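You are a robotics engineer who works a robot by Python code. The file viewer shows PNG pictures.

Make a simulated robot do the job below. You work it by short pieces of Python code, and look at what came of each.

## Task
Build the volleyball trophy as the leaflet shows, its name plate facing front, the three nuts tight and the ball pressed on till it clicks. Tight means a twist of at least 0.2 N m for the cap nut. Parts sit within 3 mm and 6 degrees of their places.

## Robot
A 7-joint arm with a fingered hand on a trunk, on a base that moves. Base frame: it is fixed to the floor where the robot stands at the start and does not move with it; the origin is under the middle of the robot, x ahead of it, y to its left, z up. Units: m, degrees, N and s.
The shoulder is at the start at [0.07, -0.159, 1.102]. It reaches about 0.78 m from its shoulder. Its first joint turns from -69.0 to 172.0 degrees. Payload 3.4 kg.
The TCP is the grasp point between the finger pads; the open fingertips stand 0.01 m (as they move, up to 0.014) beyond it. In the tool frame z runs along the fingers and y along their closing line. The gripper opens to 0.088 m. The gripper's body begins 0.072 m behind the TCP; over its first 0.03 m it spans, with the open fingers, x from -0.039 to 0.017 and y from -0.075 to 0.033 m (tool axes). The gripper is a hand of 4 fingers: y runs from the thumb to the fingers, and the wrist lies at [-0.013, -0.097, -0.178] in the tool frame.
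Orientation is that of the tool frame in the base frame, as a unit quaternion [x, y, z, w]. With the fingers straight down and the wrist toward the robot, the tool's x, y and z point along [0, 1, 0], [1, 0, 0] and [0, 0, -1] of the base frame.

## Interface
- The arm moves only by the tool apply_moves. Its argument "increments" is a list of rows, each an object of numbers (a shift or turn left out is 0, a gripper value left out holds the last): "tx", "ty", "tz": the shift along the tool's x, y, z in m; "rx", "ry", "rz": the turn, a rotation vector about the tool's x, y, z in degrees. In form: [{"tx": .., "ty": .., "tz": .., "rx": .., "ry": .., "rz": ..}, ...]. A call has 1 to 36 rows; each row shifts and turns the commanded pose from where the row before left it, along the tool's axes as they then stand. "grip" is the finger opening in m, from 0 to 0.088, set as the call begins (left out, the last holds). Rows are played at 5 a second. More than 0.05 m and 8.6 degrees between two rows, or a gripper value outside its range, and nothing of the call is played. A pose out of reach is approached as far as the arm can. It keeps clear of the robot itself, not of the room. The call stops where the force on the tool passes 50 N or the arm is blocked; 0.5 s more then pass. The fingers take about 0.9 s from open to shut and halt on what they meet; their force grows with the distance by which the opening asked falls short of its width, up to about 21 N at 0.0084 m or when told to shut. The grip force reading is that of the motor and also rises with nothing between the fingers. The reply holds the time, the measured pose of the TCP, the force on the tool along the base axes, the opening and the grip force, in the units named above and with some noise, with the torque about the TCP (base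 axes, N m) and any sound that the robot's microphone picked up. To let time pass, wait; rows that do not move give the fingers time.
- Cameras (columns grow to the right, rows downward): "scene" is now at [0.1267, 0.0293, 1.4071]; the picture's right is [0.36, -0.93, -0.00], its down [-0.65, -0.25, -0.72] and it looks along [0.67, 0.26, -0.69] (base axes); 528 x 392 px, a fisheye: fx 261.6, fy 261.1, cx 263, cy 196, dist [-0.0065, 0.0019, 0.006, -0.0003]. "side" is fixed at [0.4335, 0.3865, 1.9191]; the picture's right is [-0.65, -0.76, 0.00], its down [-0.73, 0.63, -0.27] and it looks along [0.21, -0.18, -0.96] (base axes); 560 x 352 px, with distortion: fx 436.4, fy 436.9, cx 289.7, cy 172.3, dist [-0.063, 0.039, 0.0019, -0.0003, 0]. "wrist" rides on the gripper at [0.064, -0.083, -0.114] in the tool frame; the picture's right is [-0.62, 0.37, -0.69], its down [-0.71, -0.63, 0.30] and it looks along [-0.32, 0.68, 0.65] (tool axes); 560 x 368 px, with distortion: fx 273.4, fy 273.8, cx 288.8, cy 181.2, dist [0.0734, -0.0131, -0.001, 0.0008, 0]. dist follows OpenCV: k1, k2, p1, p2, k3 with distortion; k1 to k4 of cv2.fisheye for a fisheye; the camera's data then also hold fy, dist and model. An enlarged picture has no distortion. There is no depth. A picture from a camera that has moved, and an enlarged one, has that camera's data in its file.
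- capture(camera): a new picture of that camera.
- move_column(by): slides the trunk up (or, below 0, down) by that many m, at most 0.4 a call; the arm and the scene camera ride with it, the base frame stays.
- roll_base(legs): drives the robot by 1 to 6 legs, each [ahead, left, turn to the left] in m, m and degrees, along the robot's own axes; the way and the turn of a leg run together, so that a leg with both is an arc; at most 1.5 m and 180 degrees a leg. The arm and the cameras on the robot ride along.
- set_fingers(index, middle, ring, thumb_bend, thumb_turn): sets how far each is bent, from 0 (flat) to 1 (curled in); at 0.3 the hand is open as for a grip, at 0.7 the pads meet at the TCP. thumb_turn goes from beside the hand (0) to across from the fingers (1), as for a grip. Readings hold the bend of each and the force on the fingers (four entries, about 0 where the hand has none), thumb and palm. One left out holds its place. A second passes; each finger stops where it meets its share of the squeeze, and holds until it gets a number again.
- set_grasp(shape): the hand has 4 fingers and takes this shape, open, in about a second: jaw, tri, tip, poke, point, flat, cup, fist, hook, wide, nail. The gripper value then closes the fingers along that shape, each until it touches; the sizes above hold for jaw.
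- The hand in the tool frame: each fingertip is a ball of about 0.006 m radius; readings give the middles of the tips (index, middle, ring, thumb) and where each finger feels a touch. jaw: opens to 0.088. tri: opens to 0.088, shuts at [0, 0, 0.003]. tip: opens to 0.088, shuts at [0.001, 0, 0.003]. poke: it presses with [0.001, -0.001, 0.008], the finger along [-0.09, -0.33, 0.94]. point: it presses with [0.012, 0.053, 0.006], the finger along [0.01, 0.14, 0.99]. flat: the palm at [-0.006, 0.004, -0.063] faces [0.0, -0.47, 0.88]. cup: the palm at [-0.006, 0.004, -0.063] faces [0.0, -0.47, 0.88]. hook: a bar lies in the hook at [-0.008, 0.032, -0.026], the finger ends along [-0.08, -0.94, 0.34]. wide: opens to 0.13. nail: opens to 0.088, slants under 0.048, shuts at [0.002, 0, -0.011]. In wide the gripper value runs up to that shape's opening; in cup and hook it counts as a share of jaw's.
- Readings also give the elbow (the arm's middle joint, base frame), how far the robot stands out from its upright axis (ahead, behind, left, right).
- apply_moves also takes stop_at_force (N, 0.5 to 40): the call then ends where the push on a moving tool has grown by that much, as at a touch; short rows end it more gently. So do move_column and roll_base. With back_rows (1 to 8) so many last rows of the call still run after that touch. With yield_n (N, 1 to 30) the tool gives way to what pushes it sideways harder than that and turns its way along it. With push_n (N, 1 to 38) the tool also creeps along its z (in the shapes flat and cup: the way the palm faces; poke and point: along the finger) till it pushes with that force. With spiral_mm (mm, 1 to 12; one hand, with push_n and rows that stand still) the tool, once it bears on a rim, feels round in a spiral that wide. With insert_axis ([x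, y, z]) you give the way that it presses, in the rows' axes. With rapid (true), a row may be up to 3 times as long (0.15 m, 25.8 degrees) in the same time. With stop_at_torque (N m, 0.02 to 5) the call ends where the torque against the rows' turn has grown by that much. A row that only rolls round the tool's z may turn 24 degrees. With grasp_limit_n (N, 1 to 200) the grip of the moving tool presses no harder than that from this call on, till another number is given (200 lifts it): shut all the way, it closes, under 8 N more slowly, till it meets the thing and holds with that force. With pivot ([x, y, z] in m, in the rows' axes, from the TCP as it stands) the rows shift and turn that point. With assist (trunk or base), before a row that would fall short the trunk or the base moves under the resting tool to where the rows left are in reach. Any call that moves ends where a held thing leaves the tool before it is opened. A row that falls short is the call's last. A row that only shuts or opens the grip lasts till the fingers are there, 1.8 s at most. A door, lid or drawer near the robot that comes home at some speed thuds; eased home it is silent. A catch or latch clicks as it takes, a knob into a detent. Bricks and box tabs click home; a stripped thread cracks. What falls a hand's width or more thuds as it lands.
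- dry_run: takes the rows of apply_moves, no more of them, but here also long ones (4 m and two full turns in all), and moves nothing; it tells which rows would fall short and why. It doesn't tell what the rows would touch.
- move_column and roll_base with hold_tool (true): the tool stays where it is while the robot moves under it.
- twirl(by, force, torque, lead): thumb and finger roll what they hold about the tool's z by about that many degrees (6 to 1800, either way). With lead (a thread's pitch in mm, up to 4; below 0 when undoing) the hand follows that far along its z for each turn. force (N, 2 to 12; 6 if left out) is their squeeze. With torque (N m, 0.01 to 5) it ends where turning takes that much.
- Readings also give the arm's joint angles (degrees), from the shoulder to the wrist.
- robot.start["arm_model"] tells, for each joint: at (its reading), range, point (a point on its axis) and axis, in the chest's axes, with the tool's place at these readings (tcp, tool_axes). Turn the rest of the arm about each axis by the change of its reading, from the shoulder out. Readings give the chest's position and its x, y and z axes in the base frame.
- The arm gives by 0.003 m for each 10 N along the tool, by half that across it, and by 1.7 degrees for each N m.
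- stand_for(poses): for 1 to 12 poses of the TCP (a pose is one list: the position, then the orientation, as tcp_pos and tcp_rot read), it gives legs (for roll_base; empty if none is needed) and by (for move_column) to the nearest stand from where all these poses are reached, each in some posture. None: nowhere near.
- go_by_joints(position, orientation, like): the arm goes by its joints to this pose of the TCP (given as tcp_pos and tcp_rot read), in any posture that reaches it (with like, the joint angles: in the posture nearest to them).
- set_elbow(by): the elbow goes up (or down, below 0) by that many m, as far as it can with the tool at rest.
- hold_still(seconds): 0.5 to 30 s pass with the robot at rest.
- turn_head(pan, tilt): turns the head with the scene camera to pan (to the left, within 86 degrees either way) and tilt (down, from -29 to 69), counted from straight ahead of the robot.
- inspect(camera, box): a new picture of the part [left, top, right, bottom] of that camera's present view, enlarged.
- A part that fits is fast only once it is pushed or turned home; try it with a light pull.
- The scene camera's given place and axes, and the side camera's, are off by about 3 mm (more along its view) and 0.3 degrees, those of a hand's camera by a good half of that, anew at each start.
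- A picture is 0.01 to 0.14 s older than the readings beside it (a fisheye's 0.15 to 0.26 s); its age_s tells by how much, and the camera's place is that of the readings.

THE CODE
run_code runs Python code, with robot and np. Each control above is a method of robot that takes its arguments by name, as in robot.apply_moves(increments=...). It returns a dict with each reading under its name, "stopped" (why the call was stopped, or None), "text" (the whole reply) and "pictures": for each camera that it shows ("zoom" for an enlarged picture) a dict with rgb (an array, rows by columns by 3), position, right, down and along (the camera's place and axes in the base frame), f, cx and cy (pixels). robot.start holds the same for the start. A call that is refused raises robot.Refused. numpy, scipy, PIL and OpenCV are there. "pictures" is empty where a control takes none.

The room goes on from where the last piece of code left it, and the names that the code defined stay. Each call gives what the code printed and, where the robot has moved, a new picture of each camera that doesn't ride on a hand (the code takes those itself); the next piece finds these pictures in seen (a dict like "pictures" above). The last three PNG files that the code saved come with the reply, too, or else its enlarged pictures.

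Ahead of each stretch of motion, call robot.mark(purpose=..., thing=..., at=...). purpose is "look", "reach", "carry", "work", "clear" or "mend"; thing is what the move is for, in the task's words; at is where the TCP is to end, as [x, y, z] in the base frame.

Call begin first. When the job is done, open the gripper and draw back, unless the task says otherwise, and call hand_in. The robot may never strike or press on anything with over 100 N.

Request:
begin()

```text
The code runs in /workdir/runs/start0.
time: 0.0
tcp_pos: [0.2292, 0.1507, 1.0835]
tcp_rot: [0.707, 0.707, -0.001, 0.0]
contact_force: [-0.4, 0.7, 0.5]
ft_torque: [-0.01, 0.02, 0.0]
gripper_width: 0.0877
finger_force: 0.1
shape: jaw
bend: [0.3, 0.3, 0.3, 0.3, 0.97]
finger forces: [0.0, 0.0, 0.1, 0.0, 0.0, 0.0]
fingertips: [[0.0052, 0.0492, 0.0026], [-0.0086, 0.0497, 0.003], [-0.0229, 0.0504, 0.0002], [0.0003, -0.0493, 0.001]]
joint angles: [148.6, 0.2, 95.7, 118.3, 111.6, 84.7, -61.8]
elbow: [0.2152, -0.1287, 1.3453]
trunk travel left (down, up): [-0.725, 0.115]
robot x, y, heading: [0.0023, -0.0015, -0.3]
stands out: [0.293, 0.225, 0.236, 0.222]
chest position: [-0.0002, 0.0002, 1.1029]
chest axes: [[1.0, 0.0, 0.0], [0.0, 1.0, 0.0003], [0.0, -0.0003, 1.0]]
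head pan, tilt: [21.1, 43.9]
at 0 s; pictures: scene, side
```

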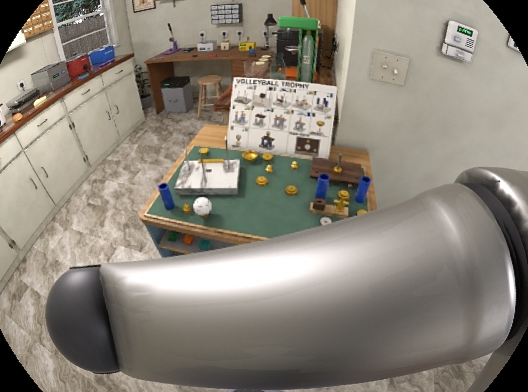

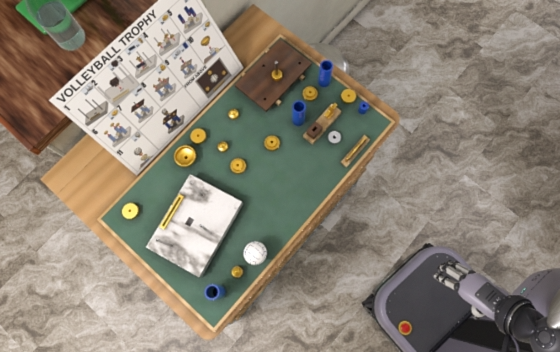

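```python
import json
from PIL import Image
s=robot.start
print(s.keys())
print(s['arm_model'])
for k,v in s['pictures'].items():
    print(k,{a:b for a,b in v.items() if a!='rgb'})
r=robot.inspect(camera='scene',box=[222,72,342,162])
print(r['text'])
print({a:b for a,b in r['pictures']['zoom'].items() if a!='rgb'}, r['pictures']['zoom']['rgb'].shape)
r=robot.inspect(camera='side',box=[40,0,250,180])
```

```text
dict_keys(['stopped', 'text', 'time', 'tcp_pos', 'tcp_rot', 'contact_force', 'ft_torque', 'gripper_width', 'finger_force', 'shape', 'bend', 'finger forces', 'fingertips', 'joint angles', 'elbow', 'trunk travel left (down, up)', 'robot x, y, heading', 'stands out', 'chest position', 'chest axes', 'head pan, tilt', 'pictures', 'arm_model'])
{'at': [148.55, 0.17, 95.71, 118.32, 111.64, 84.73, -61.76], 'range': [[-66.0, 170.0], [-23.0, 147.0], [-147.0, 147.0], [2.0, 144.0], [-164.0, 164.0], [-115.0, 115.0], [-172.0, 172.0]], 'point': [[0.07, -0.0918, 0.0003], [0.07, -0.1585, 0.0003], [0.1138, -0.1587, 0.0719], [0.2135, -0.1308, 0.2405], [0.1955, -0.0353, 0.2293], [0.1317, 0.139, 0.1583], [0.1648, 0.139, 0.1144]], 'axis': [[0.0, -1.0, 0.0003], [0.8531, -0.0001, -0.5217], [0.5217, -0.0027, 0.8531], [-0.849, -0.0994, 0.5189], [-0.3209, 0.8772, -0.3571], [-0.7033, -0.4732, -0.5305], [0.6022, 0.0, -0.7983]], 'slides': [False, False, False, False, False, False, False], 'tcp': [0.2287, 0.1516, -0.0195], 'tool_axes': [[-0.0001, 1.0, 0.0], [1.0, 0.0001, 0.0005], [0.0005, 0.0, -1.0]]}
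scene {'position': array([0.1267, 0.0293, 1.4071]), 'right': array([ 3.605e-01, -9.328e-01, -3.000e-04]), 'down': array([-0.6463, -0.2496, -0.7211]), 'along': array([ 0.6726,  0.2602, -0.6928]), 'f': 261.6, 'cx': 263.0, 'cy': 196.0, 'fy': 261.1, 'dist': array([-0.0065,  0.0019,  0.006 , -0.0003]), 'model': 'fisheye', 'age_s': 0.235}
wrist {'position': array([0.147 , 0.215 , 1.1966]), 'right': array([ 0.3687, -0.6198,  0.6927]), 'down': array([-0.6293, -0.7149, -0.3048]), 'along': array([ 0.6841, -0.3236, -0.6536]), 'f': 273.4, 'cx': 288.8, 'cy': 181.2, 'fy': 273.8, 'dist': array([ 0.0734, -0.0131, -0.001 ,  0.0008,  0.    ]), 'model': 'radial', 'age_s': 0.047}
side {'position': array([0.4335, 0.3865, 1.9191]), 'right': array([-0.65  , -0.7599,  0.    ]), 'down': array([-0.7313,  0.6256, -0.2716]), 'along': array([ 0.2064, -0.1765, -0.9624]), 'f': 436.4, 'cx': 289.7, 'cy': 172.3, 'fy': 436.9, 'dist': array([-0.063 ,  0.039 ,  0.0019, -0.0003,  0.    ]), 'model': 'radial', 'age_s': 0.119}
3.96 times; it has an f, cx and cy of its own
{'position': array([0.1267, 0.0293, 1.4071]), 'right': array([ 3.605e-01, -9.328e-01, -3.000e-04]), 'down': array([-0.6463, -0.2496, -0.7211]), 'along': array([ 0.6726,  0.2602, -0.6928]), 'f': 1034.7, 'cx': 177.0, 'cy': 607.4, 'age_s': 0.235} (528, 528, 3)
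at 0 s; pictures: 002_zoom.png, 003_zoom.png
```

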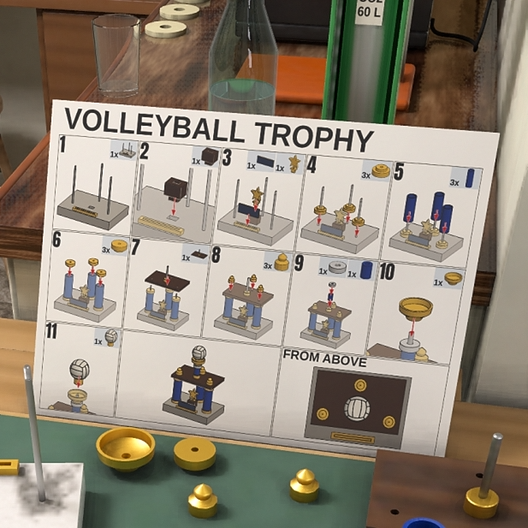

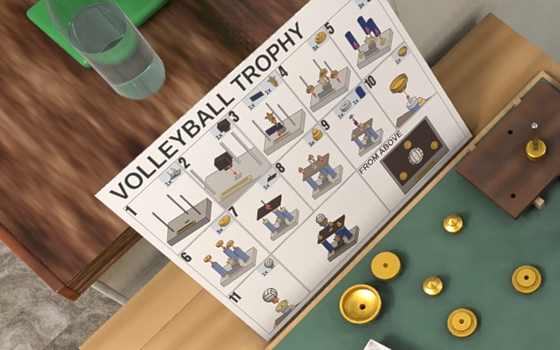

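```python
def zoom(cam,box,name=None,scale=1):
    r=robot.inspect(camera=cam,box=box)
    z=r['pictures']['zoom']
    if name:
        im=Image.fromarray(z['rgb'])
        if scale!=1: im=im.resize((int(im.width*scale),int(im.height*scale)),Image.LANCZOS)
        im.save(name)
    return z
z=zoom('scene',[232,84,288,126],'a.png',2)
z=zoom('scene',[280,86,338,128],'b.png',2)
z=zoom('scene',[228,110,288,155],'c.png',2)
```

```text
at 0 s; pictures: a.png, b.png, c.png
```

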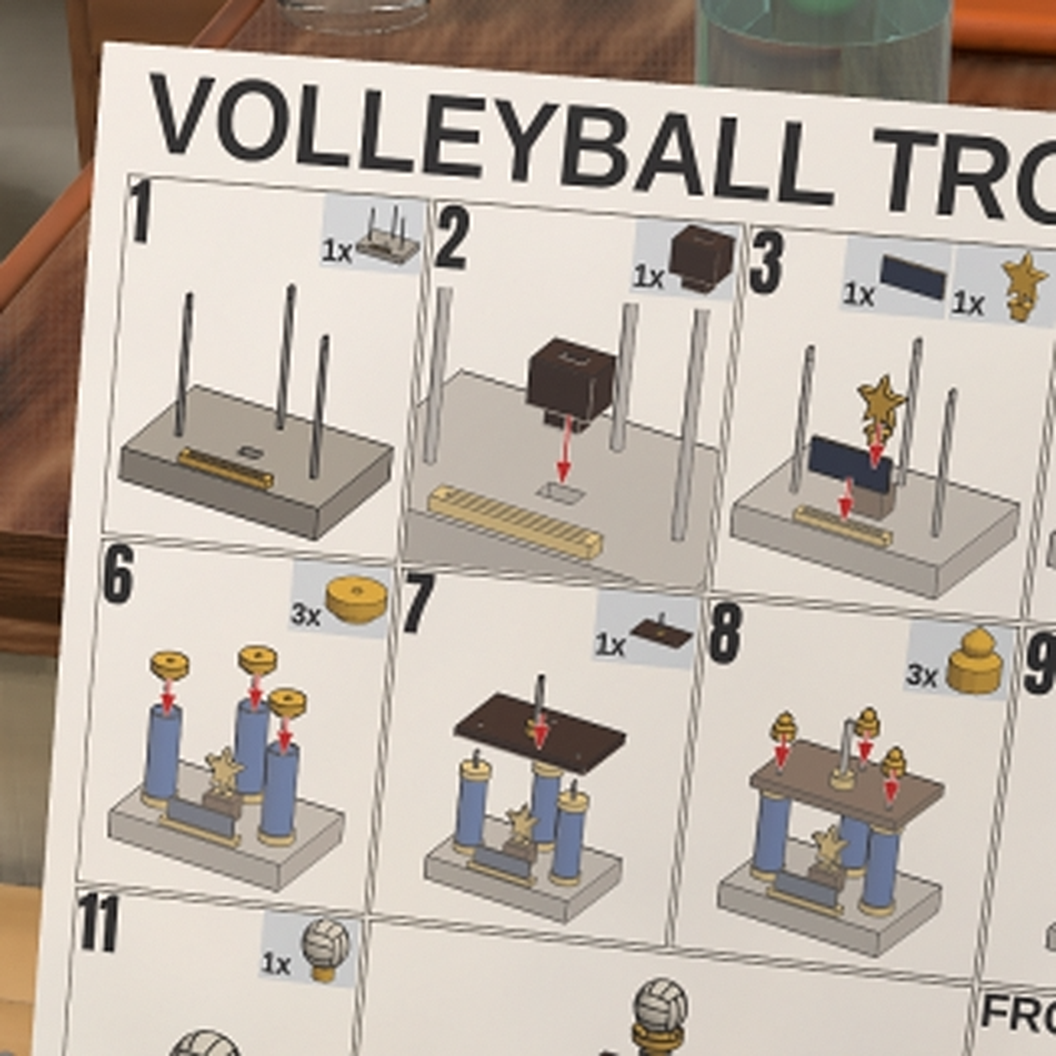

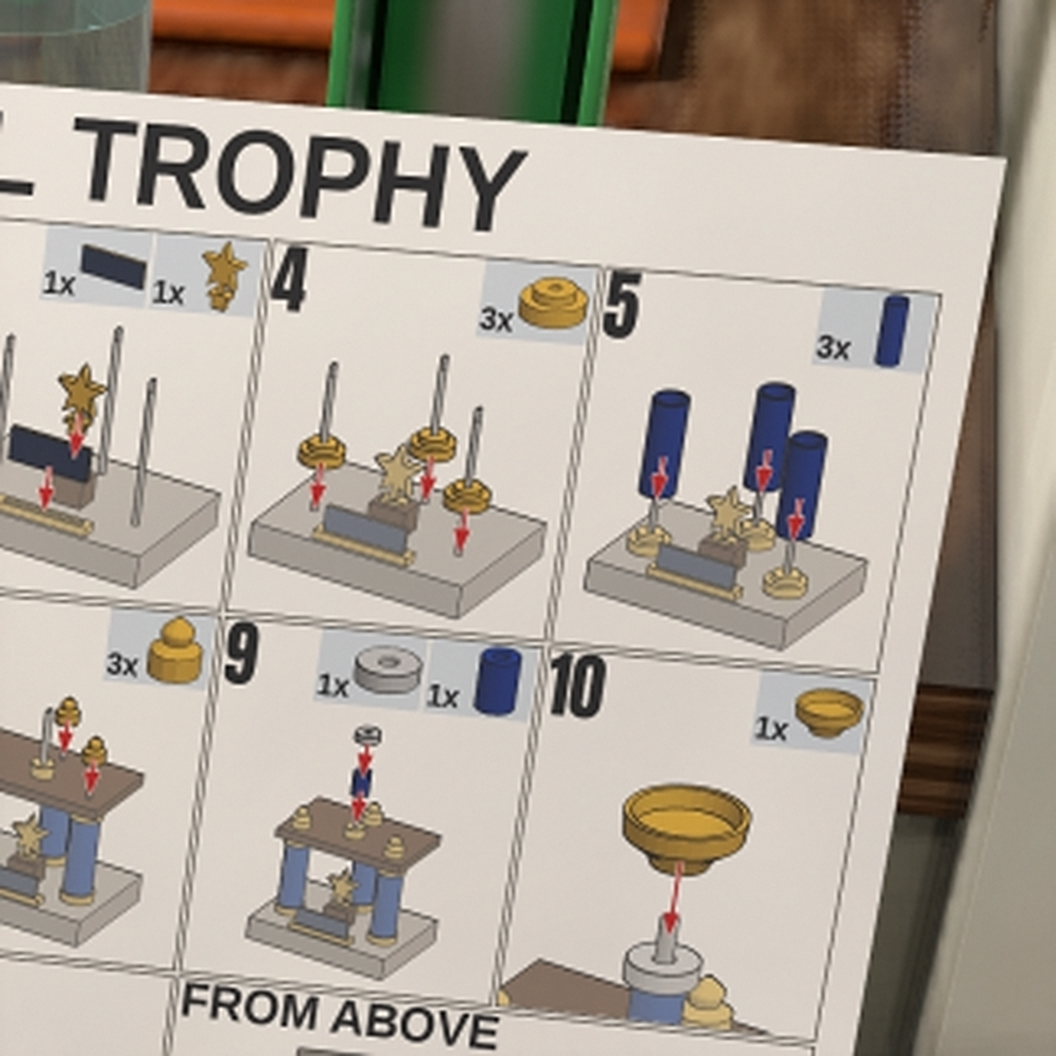

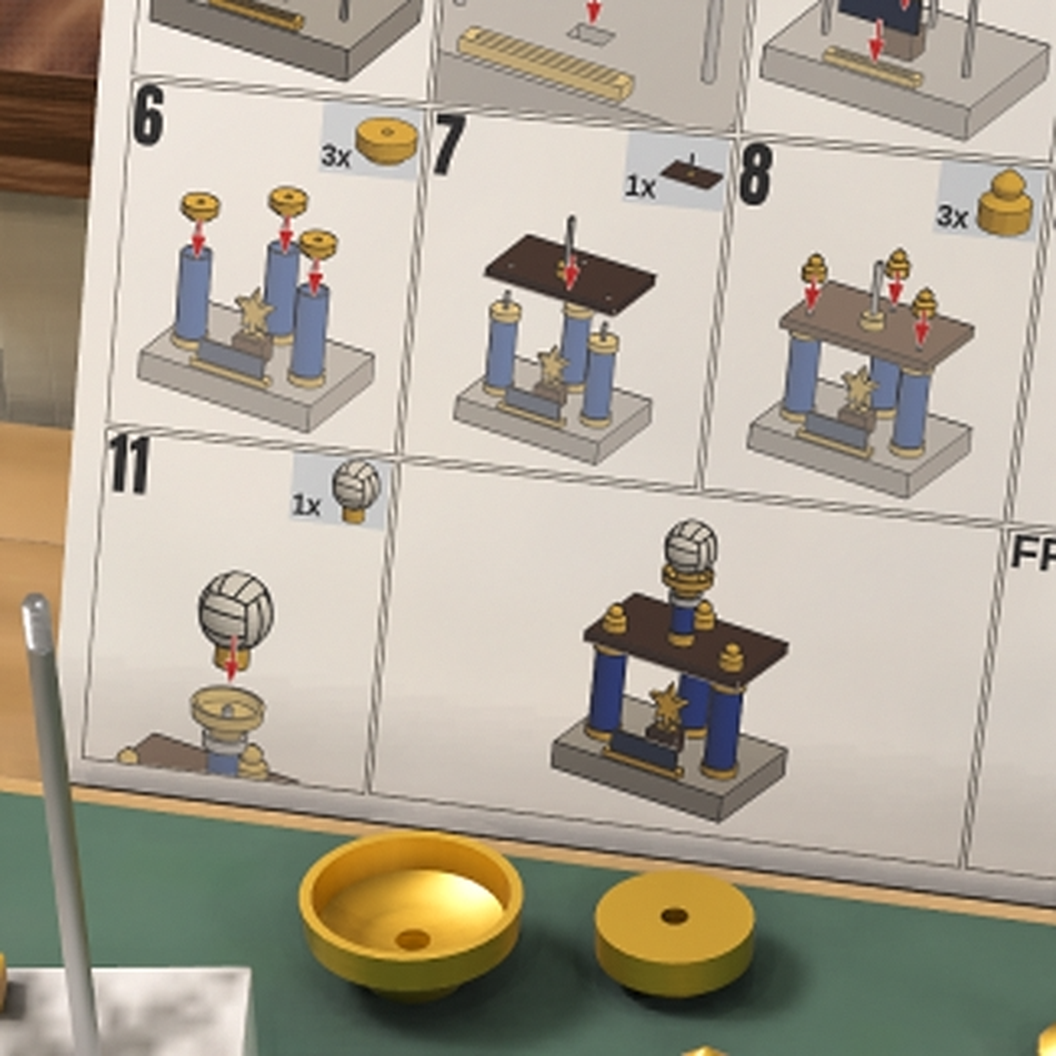

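```python
z=zoom('scene',[150,140,260,230],'a.png',2)
z=zoom('scene',[235,140,315,215],'b.png',2)
z=zoom('scene',[298,148,380,232],'c.png',2)
```

```text
at 0 s; pictures: a.png, b.png, c.png
```

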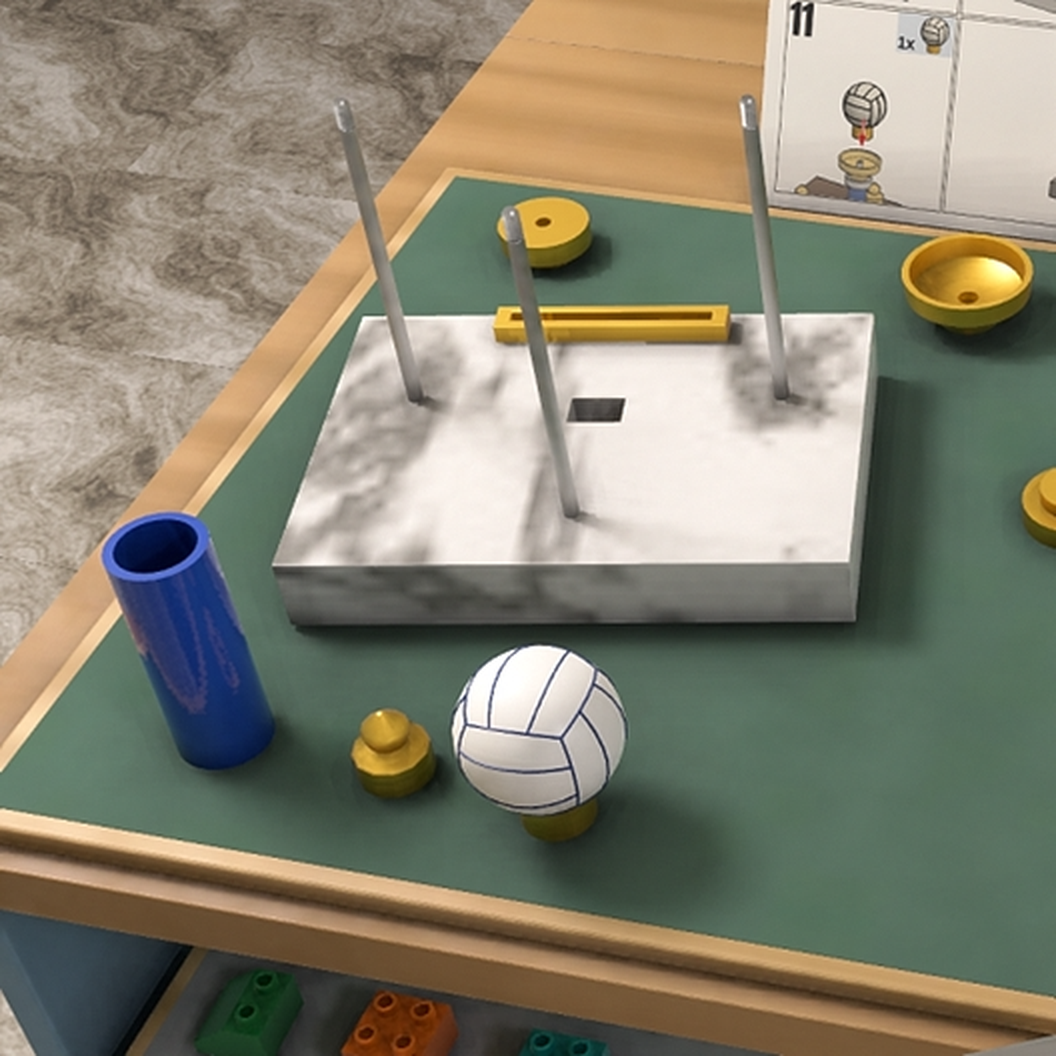

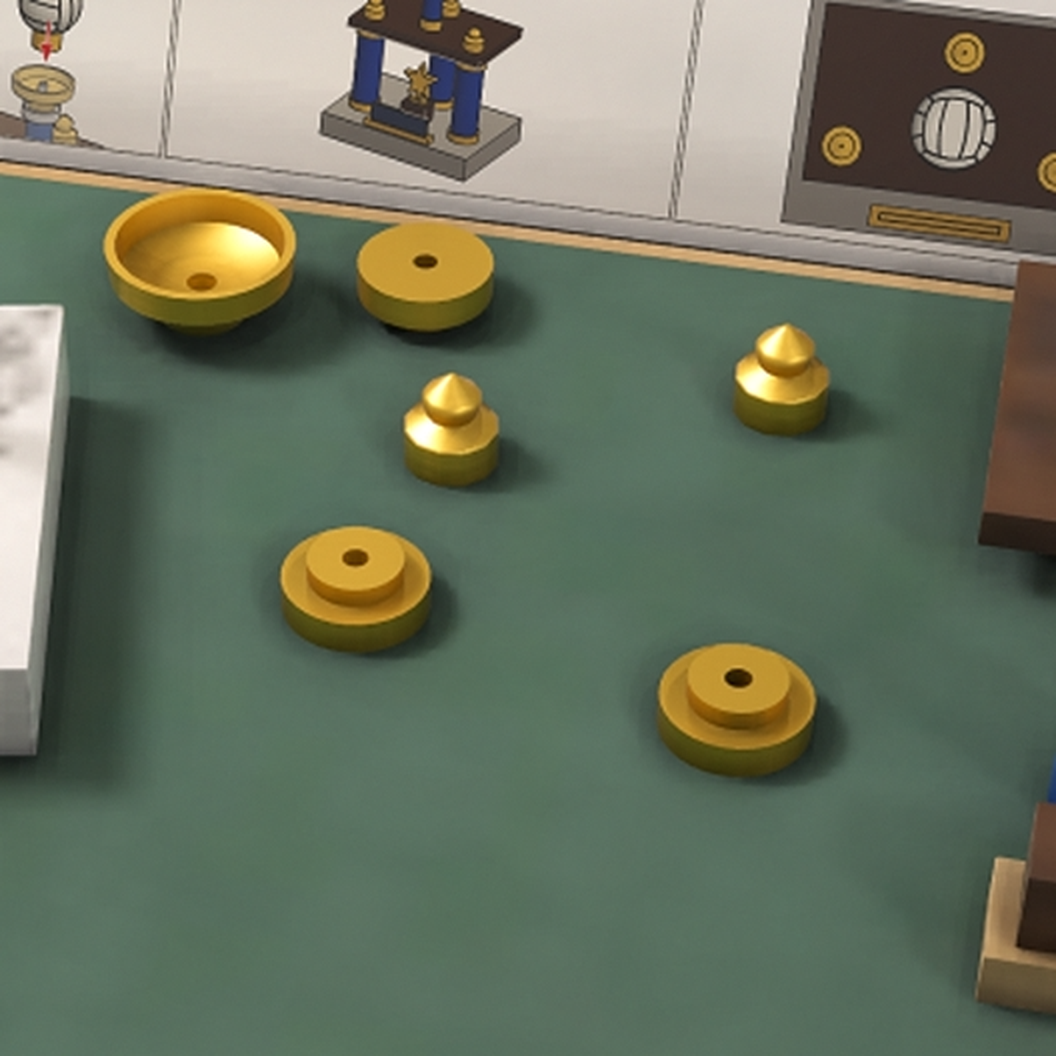

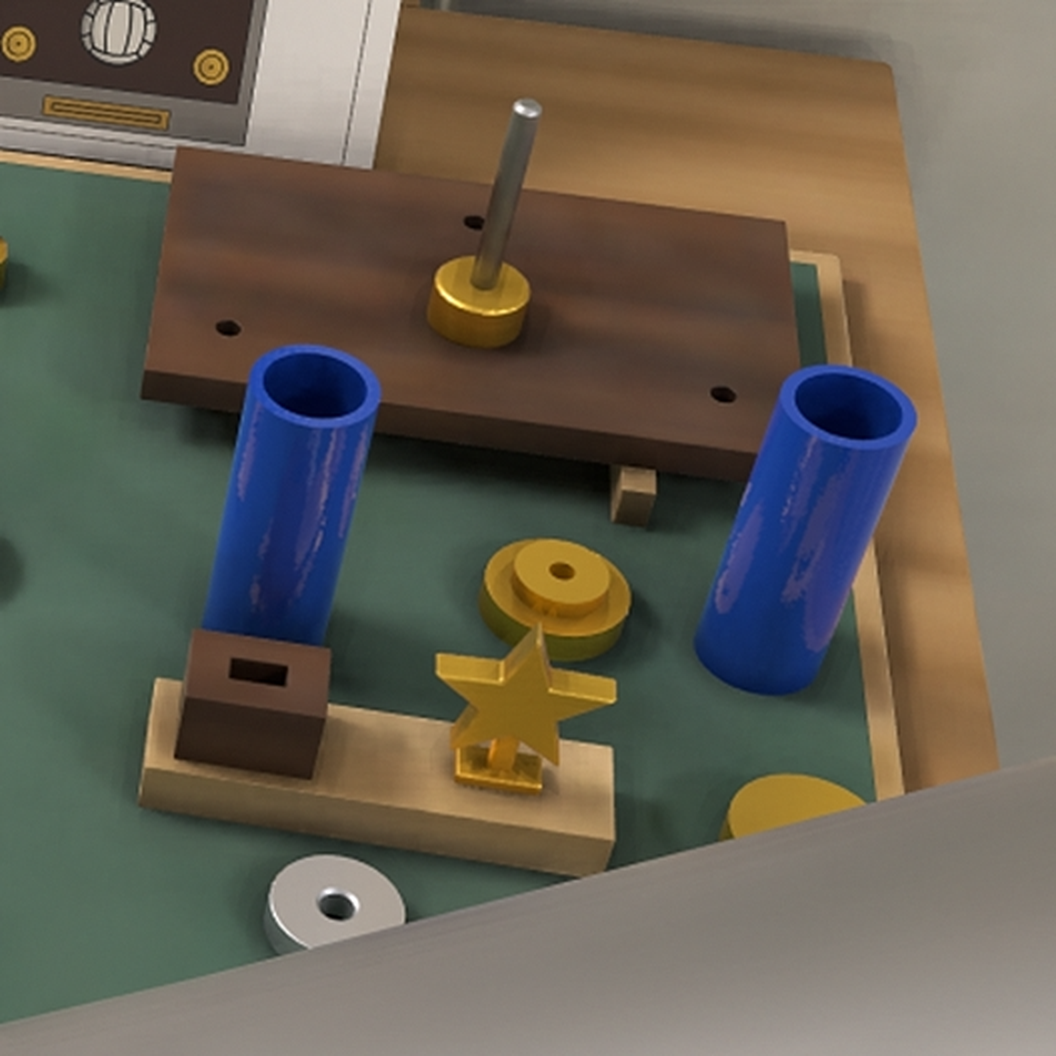

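```python
z=zoom('side',[110,165,280,310],'a.png',2)
z=zoom('side',[165,95,295,185],'b.png',2)
z=zoom('side',[230,30,390,175],'c.png',2)
```

```text
at 0 s; pictures: a.png, b.png, c.png
```

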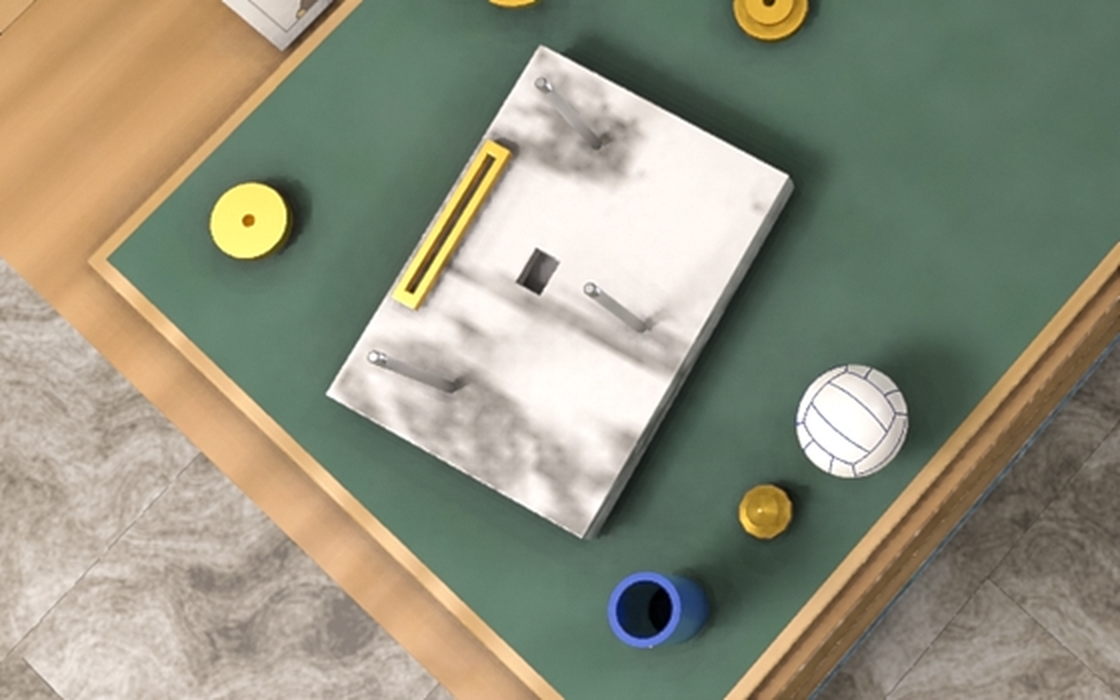

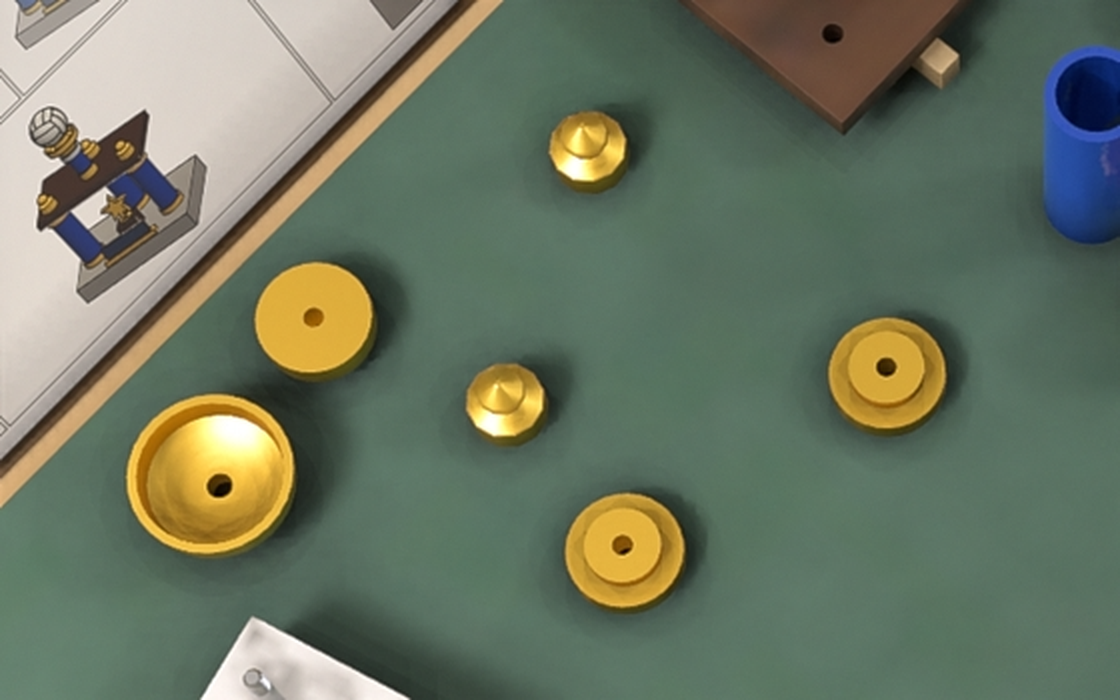

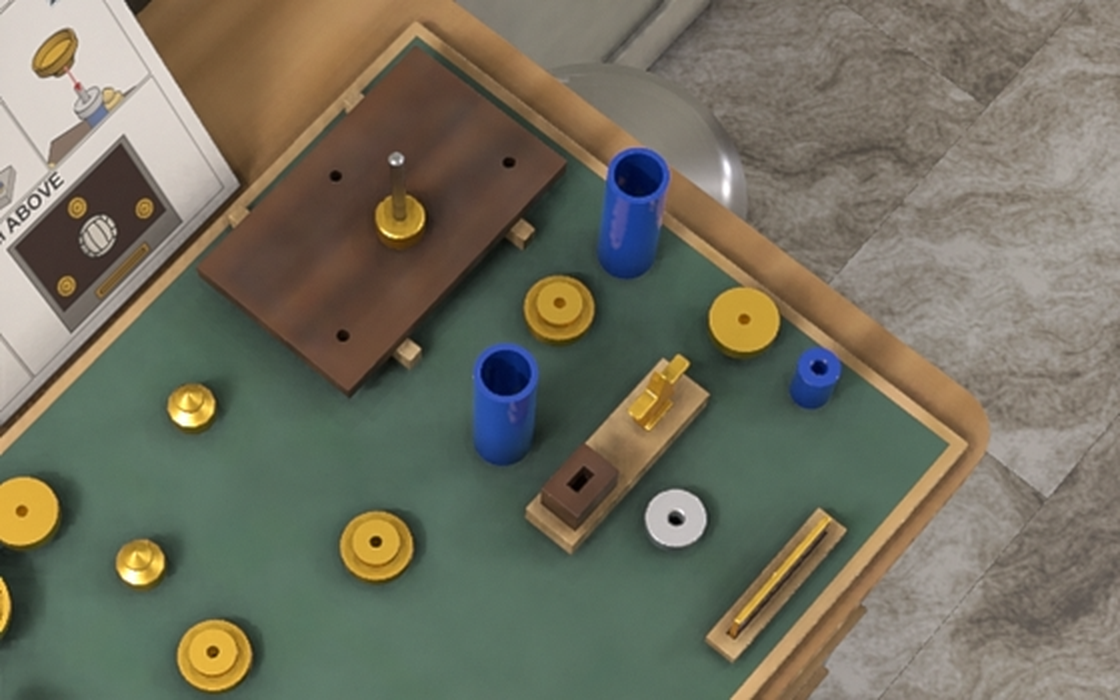

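```python
lib = r'''
import numpy as np, cv2
from PIL import Image, ImageDraw
from scipy.spatial.transform import Rotation as Rot
from scipy.optimize import least_squares
np.set_printoptions(precision=4,suppress=True,linewidth=150)
def camR(z): 
    R=np.array([z['right'],z['down'],z['along']],float).T
    U,_,Vt=np.linalg.svd(R); return U@Vt
def ray(z,u,v,s=1):
    u=(u+0.5)/s-0.5; v=(v+0.5)/s-0.5
    d=camR(z)@np.array([(u-z['cx'])/z['f'],(v-z['cy'])/z.get('fy',z['f']),1.])
    return np.array(z['position'],float),d/np.linalg.norm(d)
def proj(z,P,s=1):
    p=(np.atleast_2d(P)-z['position'])@camR(z)
    x=p[:,0]/p[:,2]; y=p[:,1]/p[:,2]
    if 'dist' in z and z['dist'] is not None:
        k=z['dist']
        if z.get('model')=='fisheye':
            r=np.hypot(x,y); th=np.arctan2(np.hypot(p[:,0],p[:,1]),p[:,2]); td=th*(1+k[0]*th**2+k[1]*th**4+k[2]*th**6+k[3]*th**8)
            n=np.hypot(p[:,0],p[:,1])+1e-12; x=p[:,0]/n*td; y=p[:,1]/n*td
        else:
            r2=x*x+y*y; g=1+k[0]*r2+k[1]*r2**2+k[4]*r2**3
            x,y=x*g+2*k[2]*x*y+k[3]*(r2+2*x*x), y*g+k[2]*(r2+2*y*y)+2*k[3]*x*y
    uv=np.c_[z['f']*x+z['cx'],z.get('fy',z['f'])*y+z['cy']]
    uv=(uv+0.5)*s-0.5
    return uv if np.ndim(P)>1 else uv[0]
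def onz(r,h):
    o,d=r; return o+d*(h-o[2])/d[2]
def tri(*rs):
    A=np.zeros((3,3));b=np.zeros(3)
    for o,d in rs:
        M=np.eye(3)-np.outer(d,d);A+=M;b+=M@o
    P=np.linalg.solve(A,b)
    return P,[float(np.linalg.norm(np.cross(P-o,d))) for o,d in rs]
'''
open('lib.py','w').write(lib); exec(lib)
SA=zoom('scene',[150,140,260,230]);SB=zoom('scene',[235,140,315,215]);SC=zoom('scene',[298,148,380,232])
TA=zoom('side',[110,165,280,310]);TB=zoom('side',[165,95,295,185]);TC=zoom('side',[230,30,390,175])
pairs={
'rodL_top':(SA,342,104,TA,376,356),'rodR_top':(SA,748,100,TA,542,84),'rodB_top':(SA,510,212,TA,591,289),
'rodL_bot':(SA,417,399,TA,455,385),'rodR_bot':(SA,782,395,TA,599,142),'rodB_bot':(SA,571,513,TA,645,325),
'c1':(SA,362,317,TA,327,394),'c2':(SA,873,314,TA,541,45),'c3':(SA,850,562,TA,788,175),'c4':(SA,274,566,TA,584,538),
'c3b':(SA,855,620,TA,794,186),
'capL':(SA,543,222,TA,248,220),'tubeL':(SA,156,546,TA,644,610),'ball':(SA,540,730,TA,852,421),
'capM':(SB,425,261,TB,313,317),'foot1':(SB,355,557,TB,622,544),'foot2':(SB,738,678,TB,886,366),'nut2':(SB,452,374,TB,500,388),'nut3':(SB,787,324,TB,586,131),
'cuphole':(SB,201,282,TB,219,485),
'deckrod':(SC,527,108,TC,396,158),'dh1':(SC,228,327,TC,342,336),'dh2':(SC,474,222,TC,335,176),'dh3':(SC,723,394,TC,509,162),
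'dc1':(SC,177,148,TC,197,270),'dc2':(SC,785,222,TC,414,48),'dc3':(SC,143,371,TC,348,390),
'tube2':(SC,314,386,TC,506,369),'tube3':(SC,848,407,TC,638,172),'foot3':(SC,562,571,TC,559,302),'washer':(SC,336,904,TC,675,517),
'plinth':(SC,258,671,TC,580,480),'startip':(SC,540,625,TC,667,366)}
P0={}
for k,(a,u,v,b,u2,v2) in pairs.items():
    P,e=tri(ray(a,u,v,2),ray(b,u2,v2,2)); P0[k]=P; print(k,P,np.round(e,4))
```

```text
rodL_top [0.7078 0.5332 0.9758] [0.0033 0.0033]
rodR_top [0.7609 0.3996 0.9764] [0.0026 0.0026]
rodB_top [0.669  0.4409 0.9763] [0.0031 0.0031]
rodL_bot [0.7075 0.5317 0.8443] [0.004 0.004]
rodR_bot [0.7612 0.3983 0.8447] [0.0038 0.0038]
rodB_bot [0.6683 0.4391 0.8453] [0.0041 0.0041]
c1 [0.7467 0.5841 0.8435] [0.0037 0.0037]
c2 [0.8248 0.389  0.843 ] [0.0031 0.0031]
c3 [0.6836 0.3329 0.8419] [0.0031 0.0031]
c4 [0.6045 0.5272 0.8432] [0.0031 0.0031]
c3b [0.6834 0.3328 0.8128] [0.0033 0.0033]
capL [0.854  0.5655 0.8276] [0.0034 0.0034]
tubeL [0.5504 0.5184 0.9007] [0.0033 0.0033]
ball [0.561  0.3883 0.8515] [0.0032 0.0032]
capM [0.9031 0.3086 0.8271] [0.0028 0.0028]
foot1 [0.7702 0.2788 0.8264] [0.003 0.003]
foot2 [0.7617 0.1698 0.8254] [0.0028 0.0028]
nut2 [0.836  0.2765 0.8411] [0.0021 0.0021]
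nut3 [0.8904 0.196  0.8422] [0.002 0.002]
cuphole [0.8777 0.3697 0.8208] [0.0031 0.0031]
deckrod [0.8972 0.038  0.9128] [0.0022 0.0022]
dh1 [0.8661 0.1069 0.8358] [0.0022 0.0022]
dh2 [0.9466 0.0457 0.836 ] [0.0023 0.0023]
dh3 [ 0.8884 -0.0372  0.8353] [0.0022 0.0022]
dc1 [0.9519 0.1433 0.8359] [0.0017 0.0017]
dc2 [ 0.9826 -0.0453  0.8348] [0.0009 0.0009]
dc3 [0.8386 0.1258 0.8344] [0.0029 0.0029]
tube2 [0.769  0.0705 0.8991] [0.0033 0.0033]
tube3 [ 0.8114 -0.0617  0.8982] [0.0025 0.0025]
foot3 [ 0.8061 -0.0044  0.8241] [0.0023 0.0023]
washer [0.6664 0.0312 0.8171] [0.0027 0.0027]
plinth [0.7098 0.0661 0.8486] [0.0022 0.0022]
startip [ 0.7192 -0.0009  0.8814] [0.0045 0.0045]
at 0 s; pictures: 016_zoom.png, 017_zoom.png, 018_zoom.png
```

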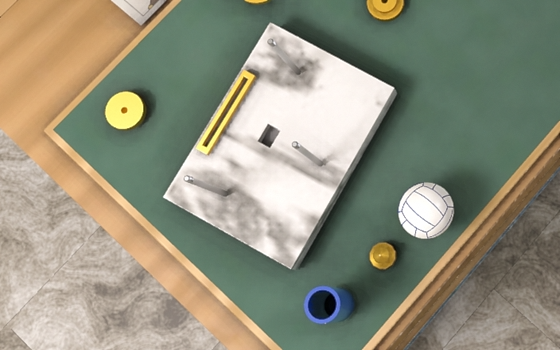

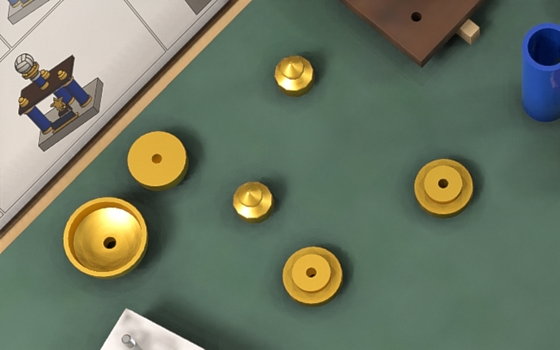

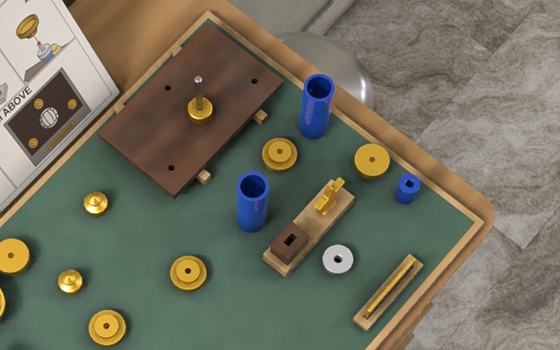

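```python
import time
for i in range(4):
    r=robot.capture(camera='wrist')
    w=r['pictures']['wrist']
    print(r['text'][:300], w['position'],w['along'],w['right'])
print(r.keys())
Image.fromarray(w['rgb']).resize((1120,736)).save('a.png')
z=zoom('side',[410,235,560,345],'b.png',2)
z=zoom('side',[315,95,405,175],'c.png',2); TD=z
print([m for m in dir(robot) if not m.startswith('_')])
```

```text
taken [0.147  0.215  1.1966] [ 0.6841 -0.3236 -0.6536] [ 0.3687 -0.6198  0.6927]
taken [0.147  0.215  1.1966] [ 0.6841 -0.3236 -0.6536] [ 0.3687 -0.6198  0.6927]
taken [0.147  0.215  1.1966] [ 0.6841 -0.3236 -0.6536] [ 0.3687 -0.6198  0.6927]
taken [0.147  0.215  1.1966] [ 0.6841 -0.3236 -0.6536] [ 0.3687 -0.6198  0.6927]
dict_keys(['stopped', 'text', 'taken', 'pictures'])
['Refused', 'start']
at 0 s; pictures: a.png, b.png, c.png
```

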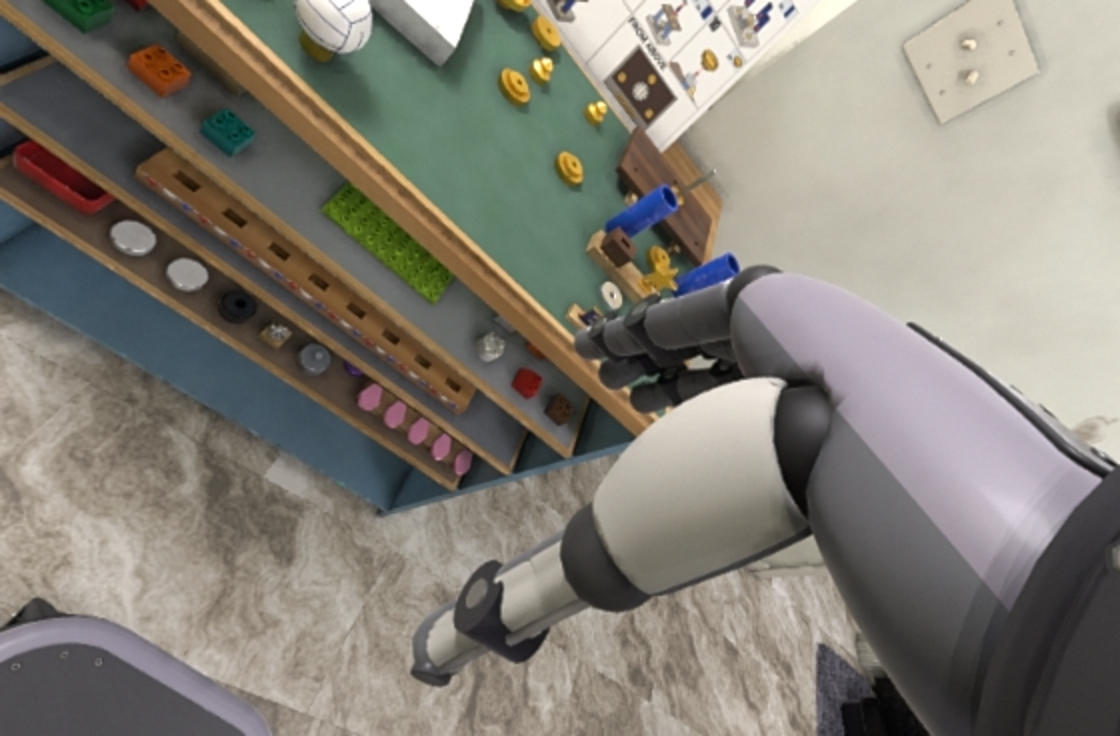

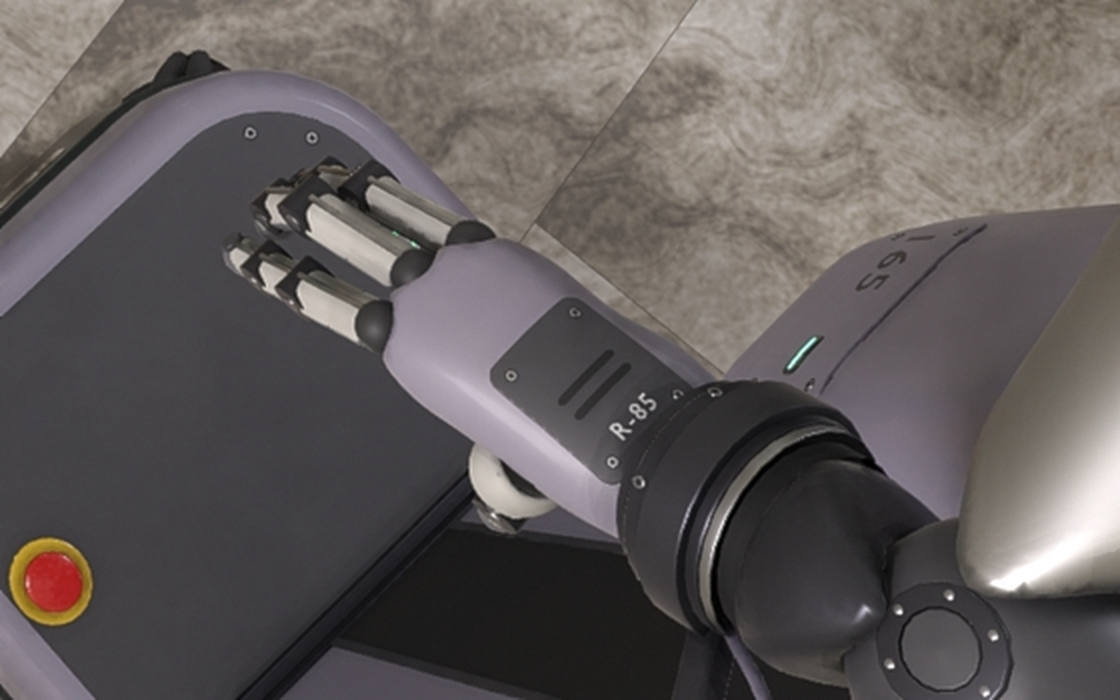

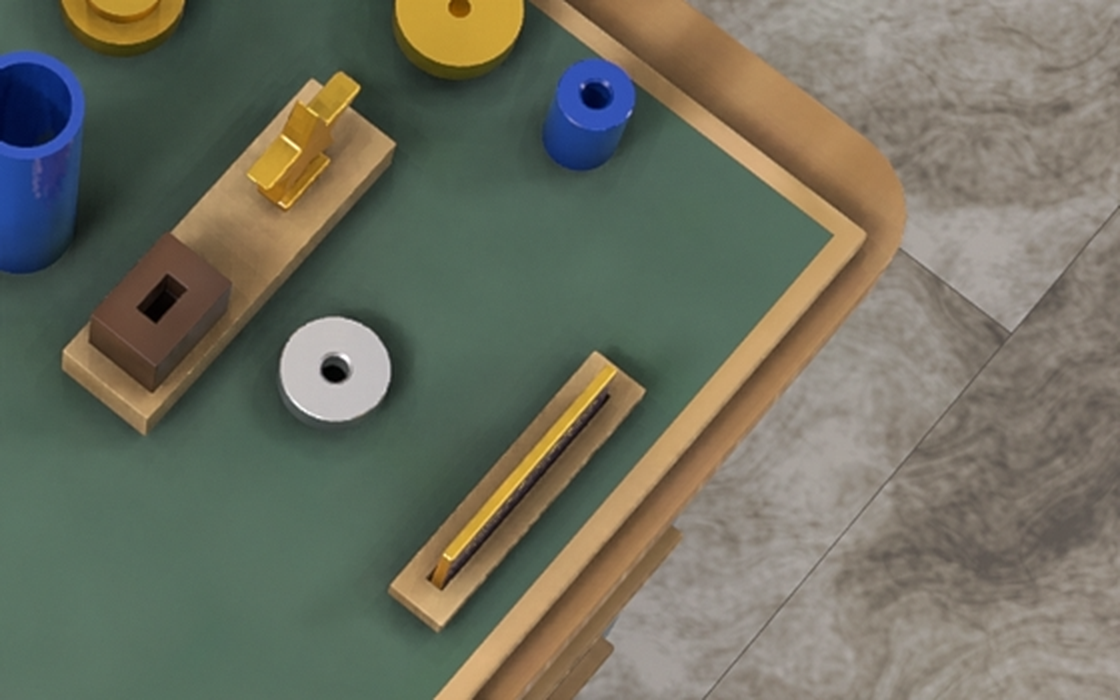

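```python
lib2=r'''
AM=robot.start['arm_model']
Q0=np.array(AM['at']);JP=np.array(AM['point']);JA=np.array(AM['axis']);JA=JA/np.linalg.norm(JA,axis=1)[:,None];JR=np.array(AM['range'])
T0p=np.array(AM['tcp']);T0R=Rot.from_matrix(np.array(AM['tool_axes']).T).as_matrix()
def rodr(a,t):
    K=np.array([[0,-a[2],a[1]],[a[2],0,-a[0]],[-a[1],a[0],0]]);return np.eye(3)+np.sin(t)*K+(1-np.cos(t))*K@K
def fk(q,full=False):
    R=np.eye(3);t=np.zeros(3);pts=[];axs=[]
    for i in range(7):
        pts.append(R@JP[i]+t);axs.append(R@JA[i])
        Ri=rodr(JA[i],np.radians(q[i]-Q0[i]));t=R@(JP[i]-Ri@JP[i])+t;R=R@Ri
    p=R@T0p+t;Rt=R@T0R
    return (p,Rt,np.array(pts),np.array(axs)) if full else (p,Rt)
def Rz(a): return Rot.from_euler('z',a,degrees=True).as_matrix()
RD=np.array([[0,1,0],[1,0,0],[0,0,-1.]]).T
def toolR(psi,lean=0,pitch=0):
    # lean>0: the tool's +x side comes up
    return Rz(psi)@RD@Rot.from_euler('x',pitch,degrees=True).as_matrix()@Rot.from_euler('y',lean,degrees=True).as_matrix()
def ik(p,R,q0,it=80):
    q=np.array(q0,float)
    for k in range(it):
        pp,RR,pts,axs=fk(q,True)
        e=np.r_[p-pp,0.3*Rot.from_matrix(R@RR.T).as_rotvec()]
        if np.linalg.norm(e)<2e-4: break
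        J=np.r_[np.cross(axs,pp-pts).T,0.3*axs.T]
        free=np.ones(7,bool)
        for _ in range(2):
            Jf=J*free
            dq=np.degrees(Jf.T@np.linalg.solve(Jf@Jf.T+1e-4*np.eye(6),e))
            hit=((q<=JR[:,0]+1e-6)&(dq<0))|((q>=JR[:,1]-1e-6)&(dq>0))
            if not hit.any(): break
            free&=~hit
        dq*=min(1,15/np.abs(dq).max()); q=np.clip(q+dq,JR[:,0],JR[:,1])
    return q,np.linalg.norm(e)
def tochest(p,R,st):
    x,y,h,zc=st; return Rz(-h)@(np.array(p)-[x,y,zc]),Rz(-h)@R
def margin(q): return np.minimum(q-JR[:,0],JR[:,1]-q).min()
'''
open('lib2.py','w').write(lib2);exec(lib2)
print(toolR(0,30)[:,0])
p,R,pts,axs=fk(np.zeros(7),True);print(p,R,pts,axs,sep='\n')
z=zoom('side',[340,225,500,352],'a.png',2);ZB=z
im=Image.fromarray(robot.start['pictures']['side']['rgb']).resize((1120,704));d=ImageDraw.Draw(im)
sd=robot.start['pictures']['side']
for h in (0.05,0.25):
    pts=proj(sd,np.array([[.225,.222,h],[.225,-.222,h],[-.225,-.222,h],[-.225,.222,h],[.225,.222,h]]),2)
    d.line([tuple(x) for x in pts],fill='red')
c=proj(sd,np.array([0.147,0.215,1.1966]),2);d.ellipse([c[0]-4,c[1]-4,c[0]+4,c[1]+4],outline='cyan')
im.save('b.png')
full=zoom('side',[180,60,430,352],'c.png',2)
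```

```text
[0.    0.866 0.5  ]
[ 0.0404 -0.1461 -0.772 ]
[[ 0.0001  0.7986 -0.6018]
 [ 1.     -0.0002 -0.0001]
 [-0.0002 -0.6018 -0.7986]]
[[ 0.07   -0.0918  0.0003]
 [ 0.07   -0.1585  0.0003]
 [ 0.07   -0.1585 -0.0836]
 [ 0.0414 -0.1585 -0.2794]
 [ 0.07   -0.1585 -0.3729]
 [ 0.07   -0.1587 -0.5716]
 [ 0.07   -0.1587 -0.6266]]
[[ 0.     -1.      0.0003]
 [-1.      0.0001 -0.    ]
 [ 0.     -0.0003 -1.    ]
 [ 0.0001  1.     -0.0003]
 [-0.     -0.0004 -1.    ]
 [-0.0002 -1.      0.0003]
 [ 0.     -0.0003 -1.    ]]
at 0 s; pictures: a.png, b.png, c.png
```

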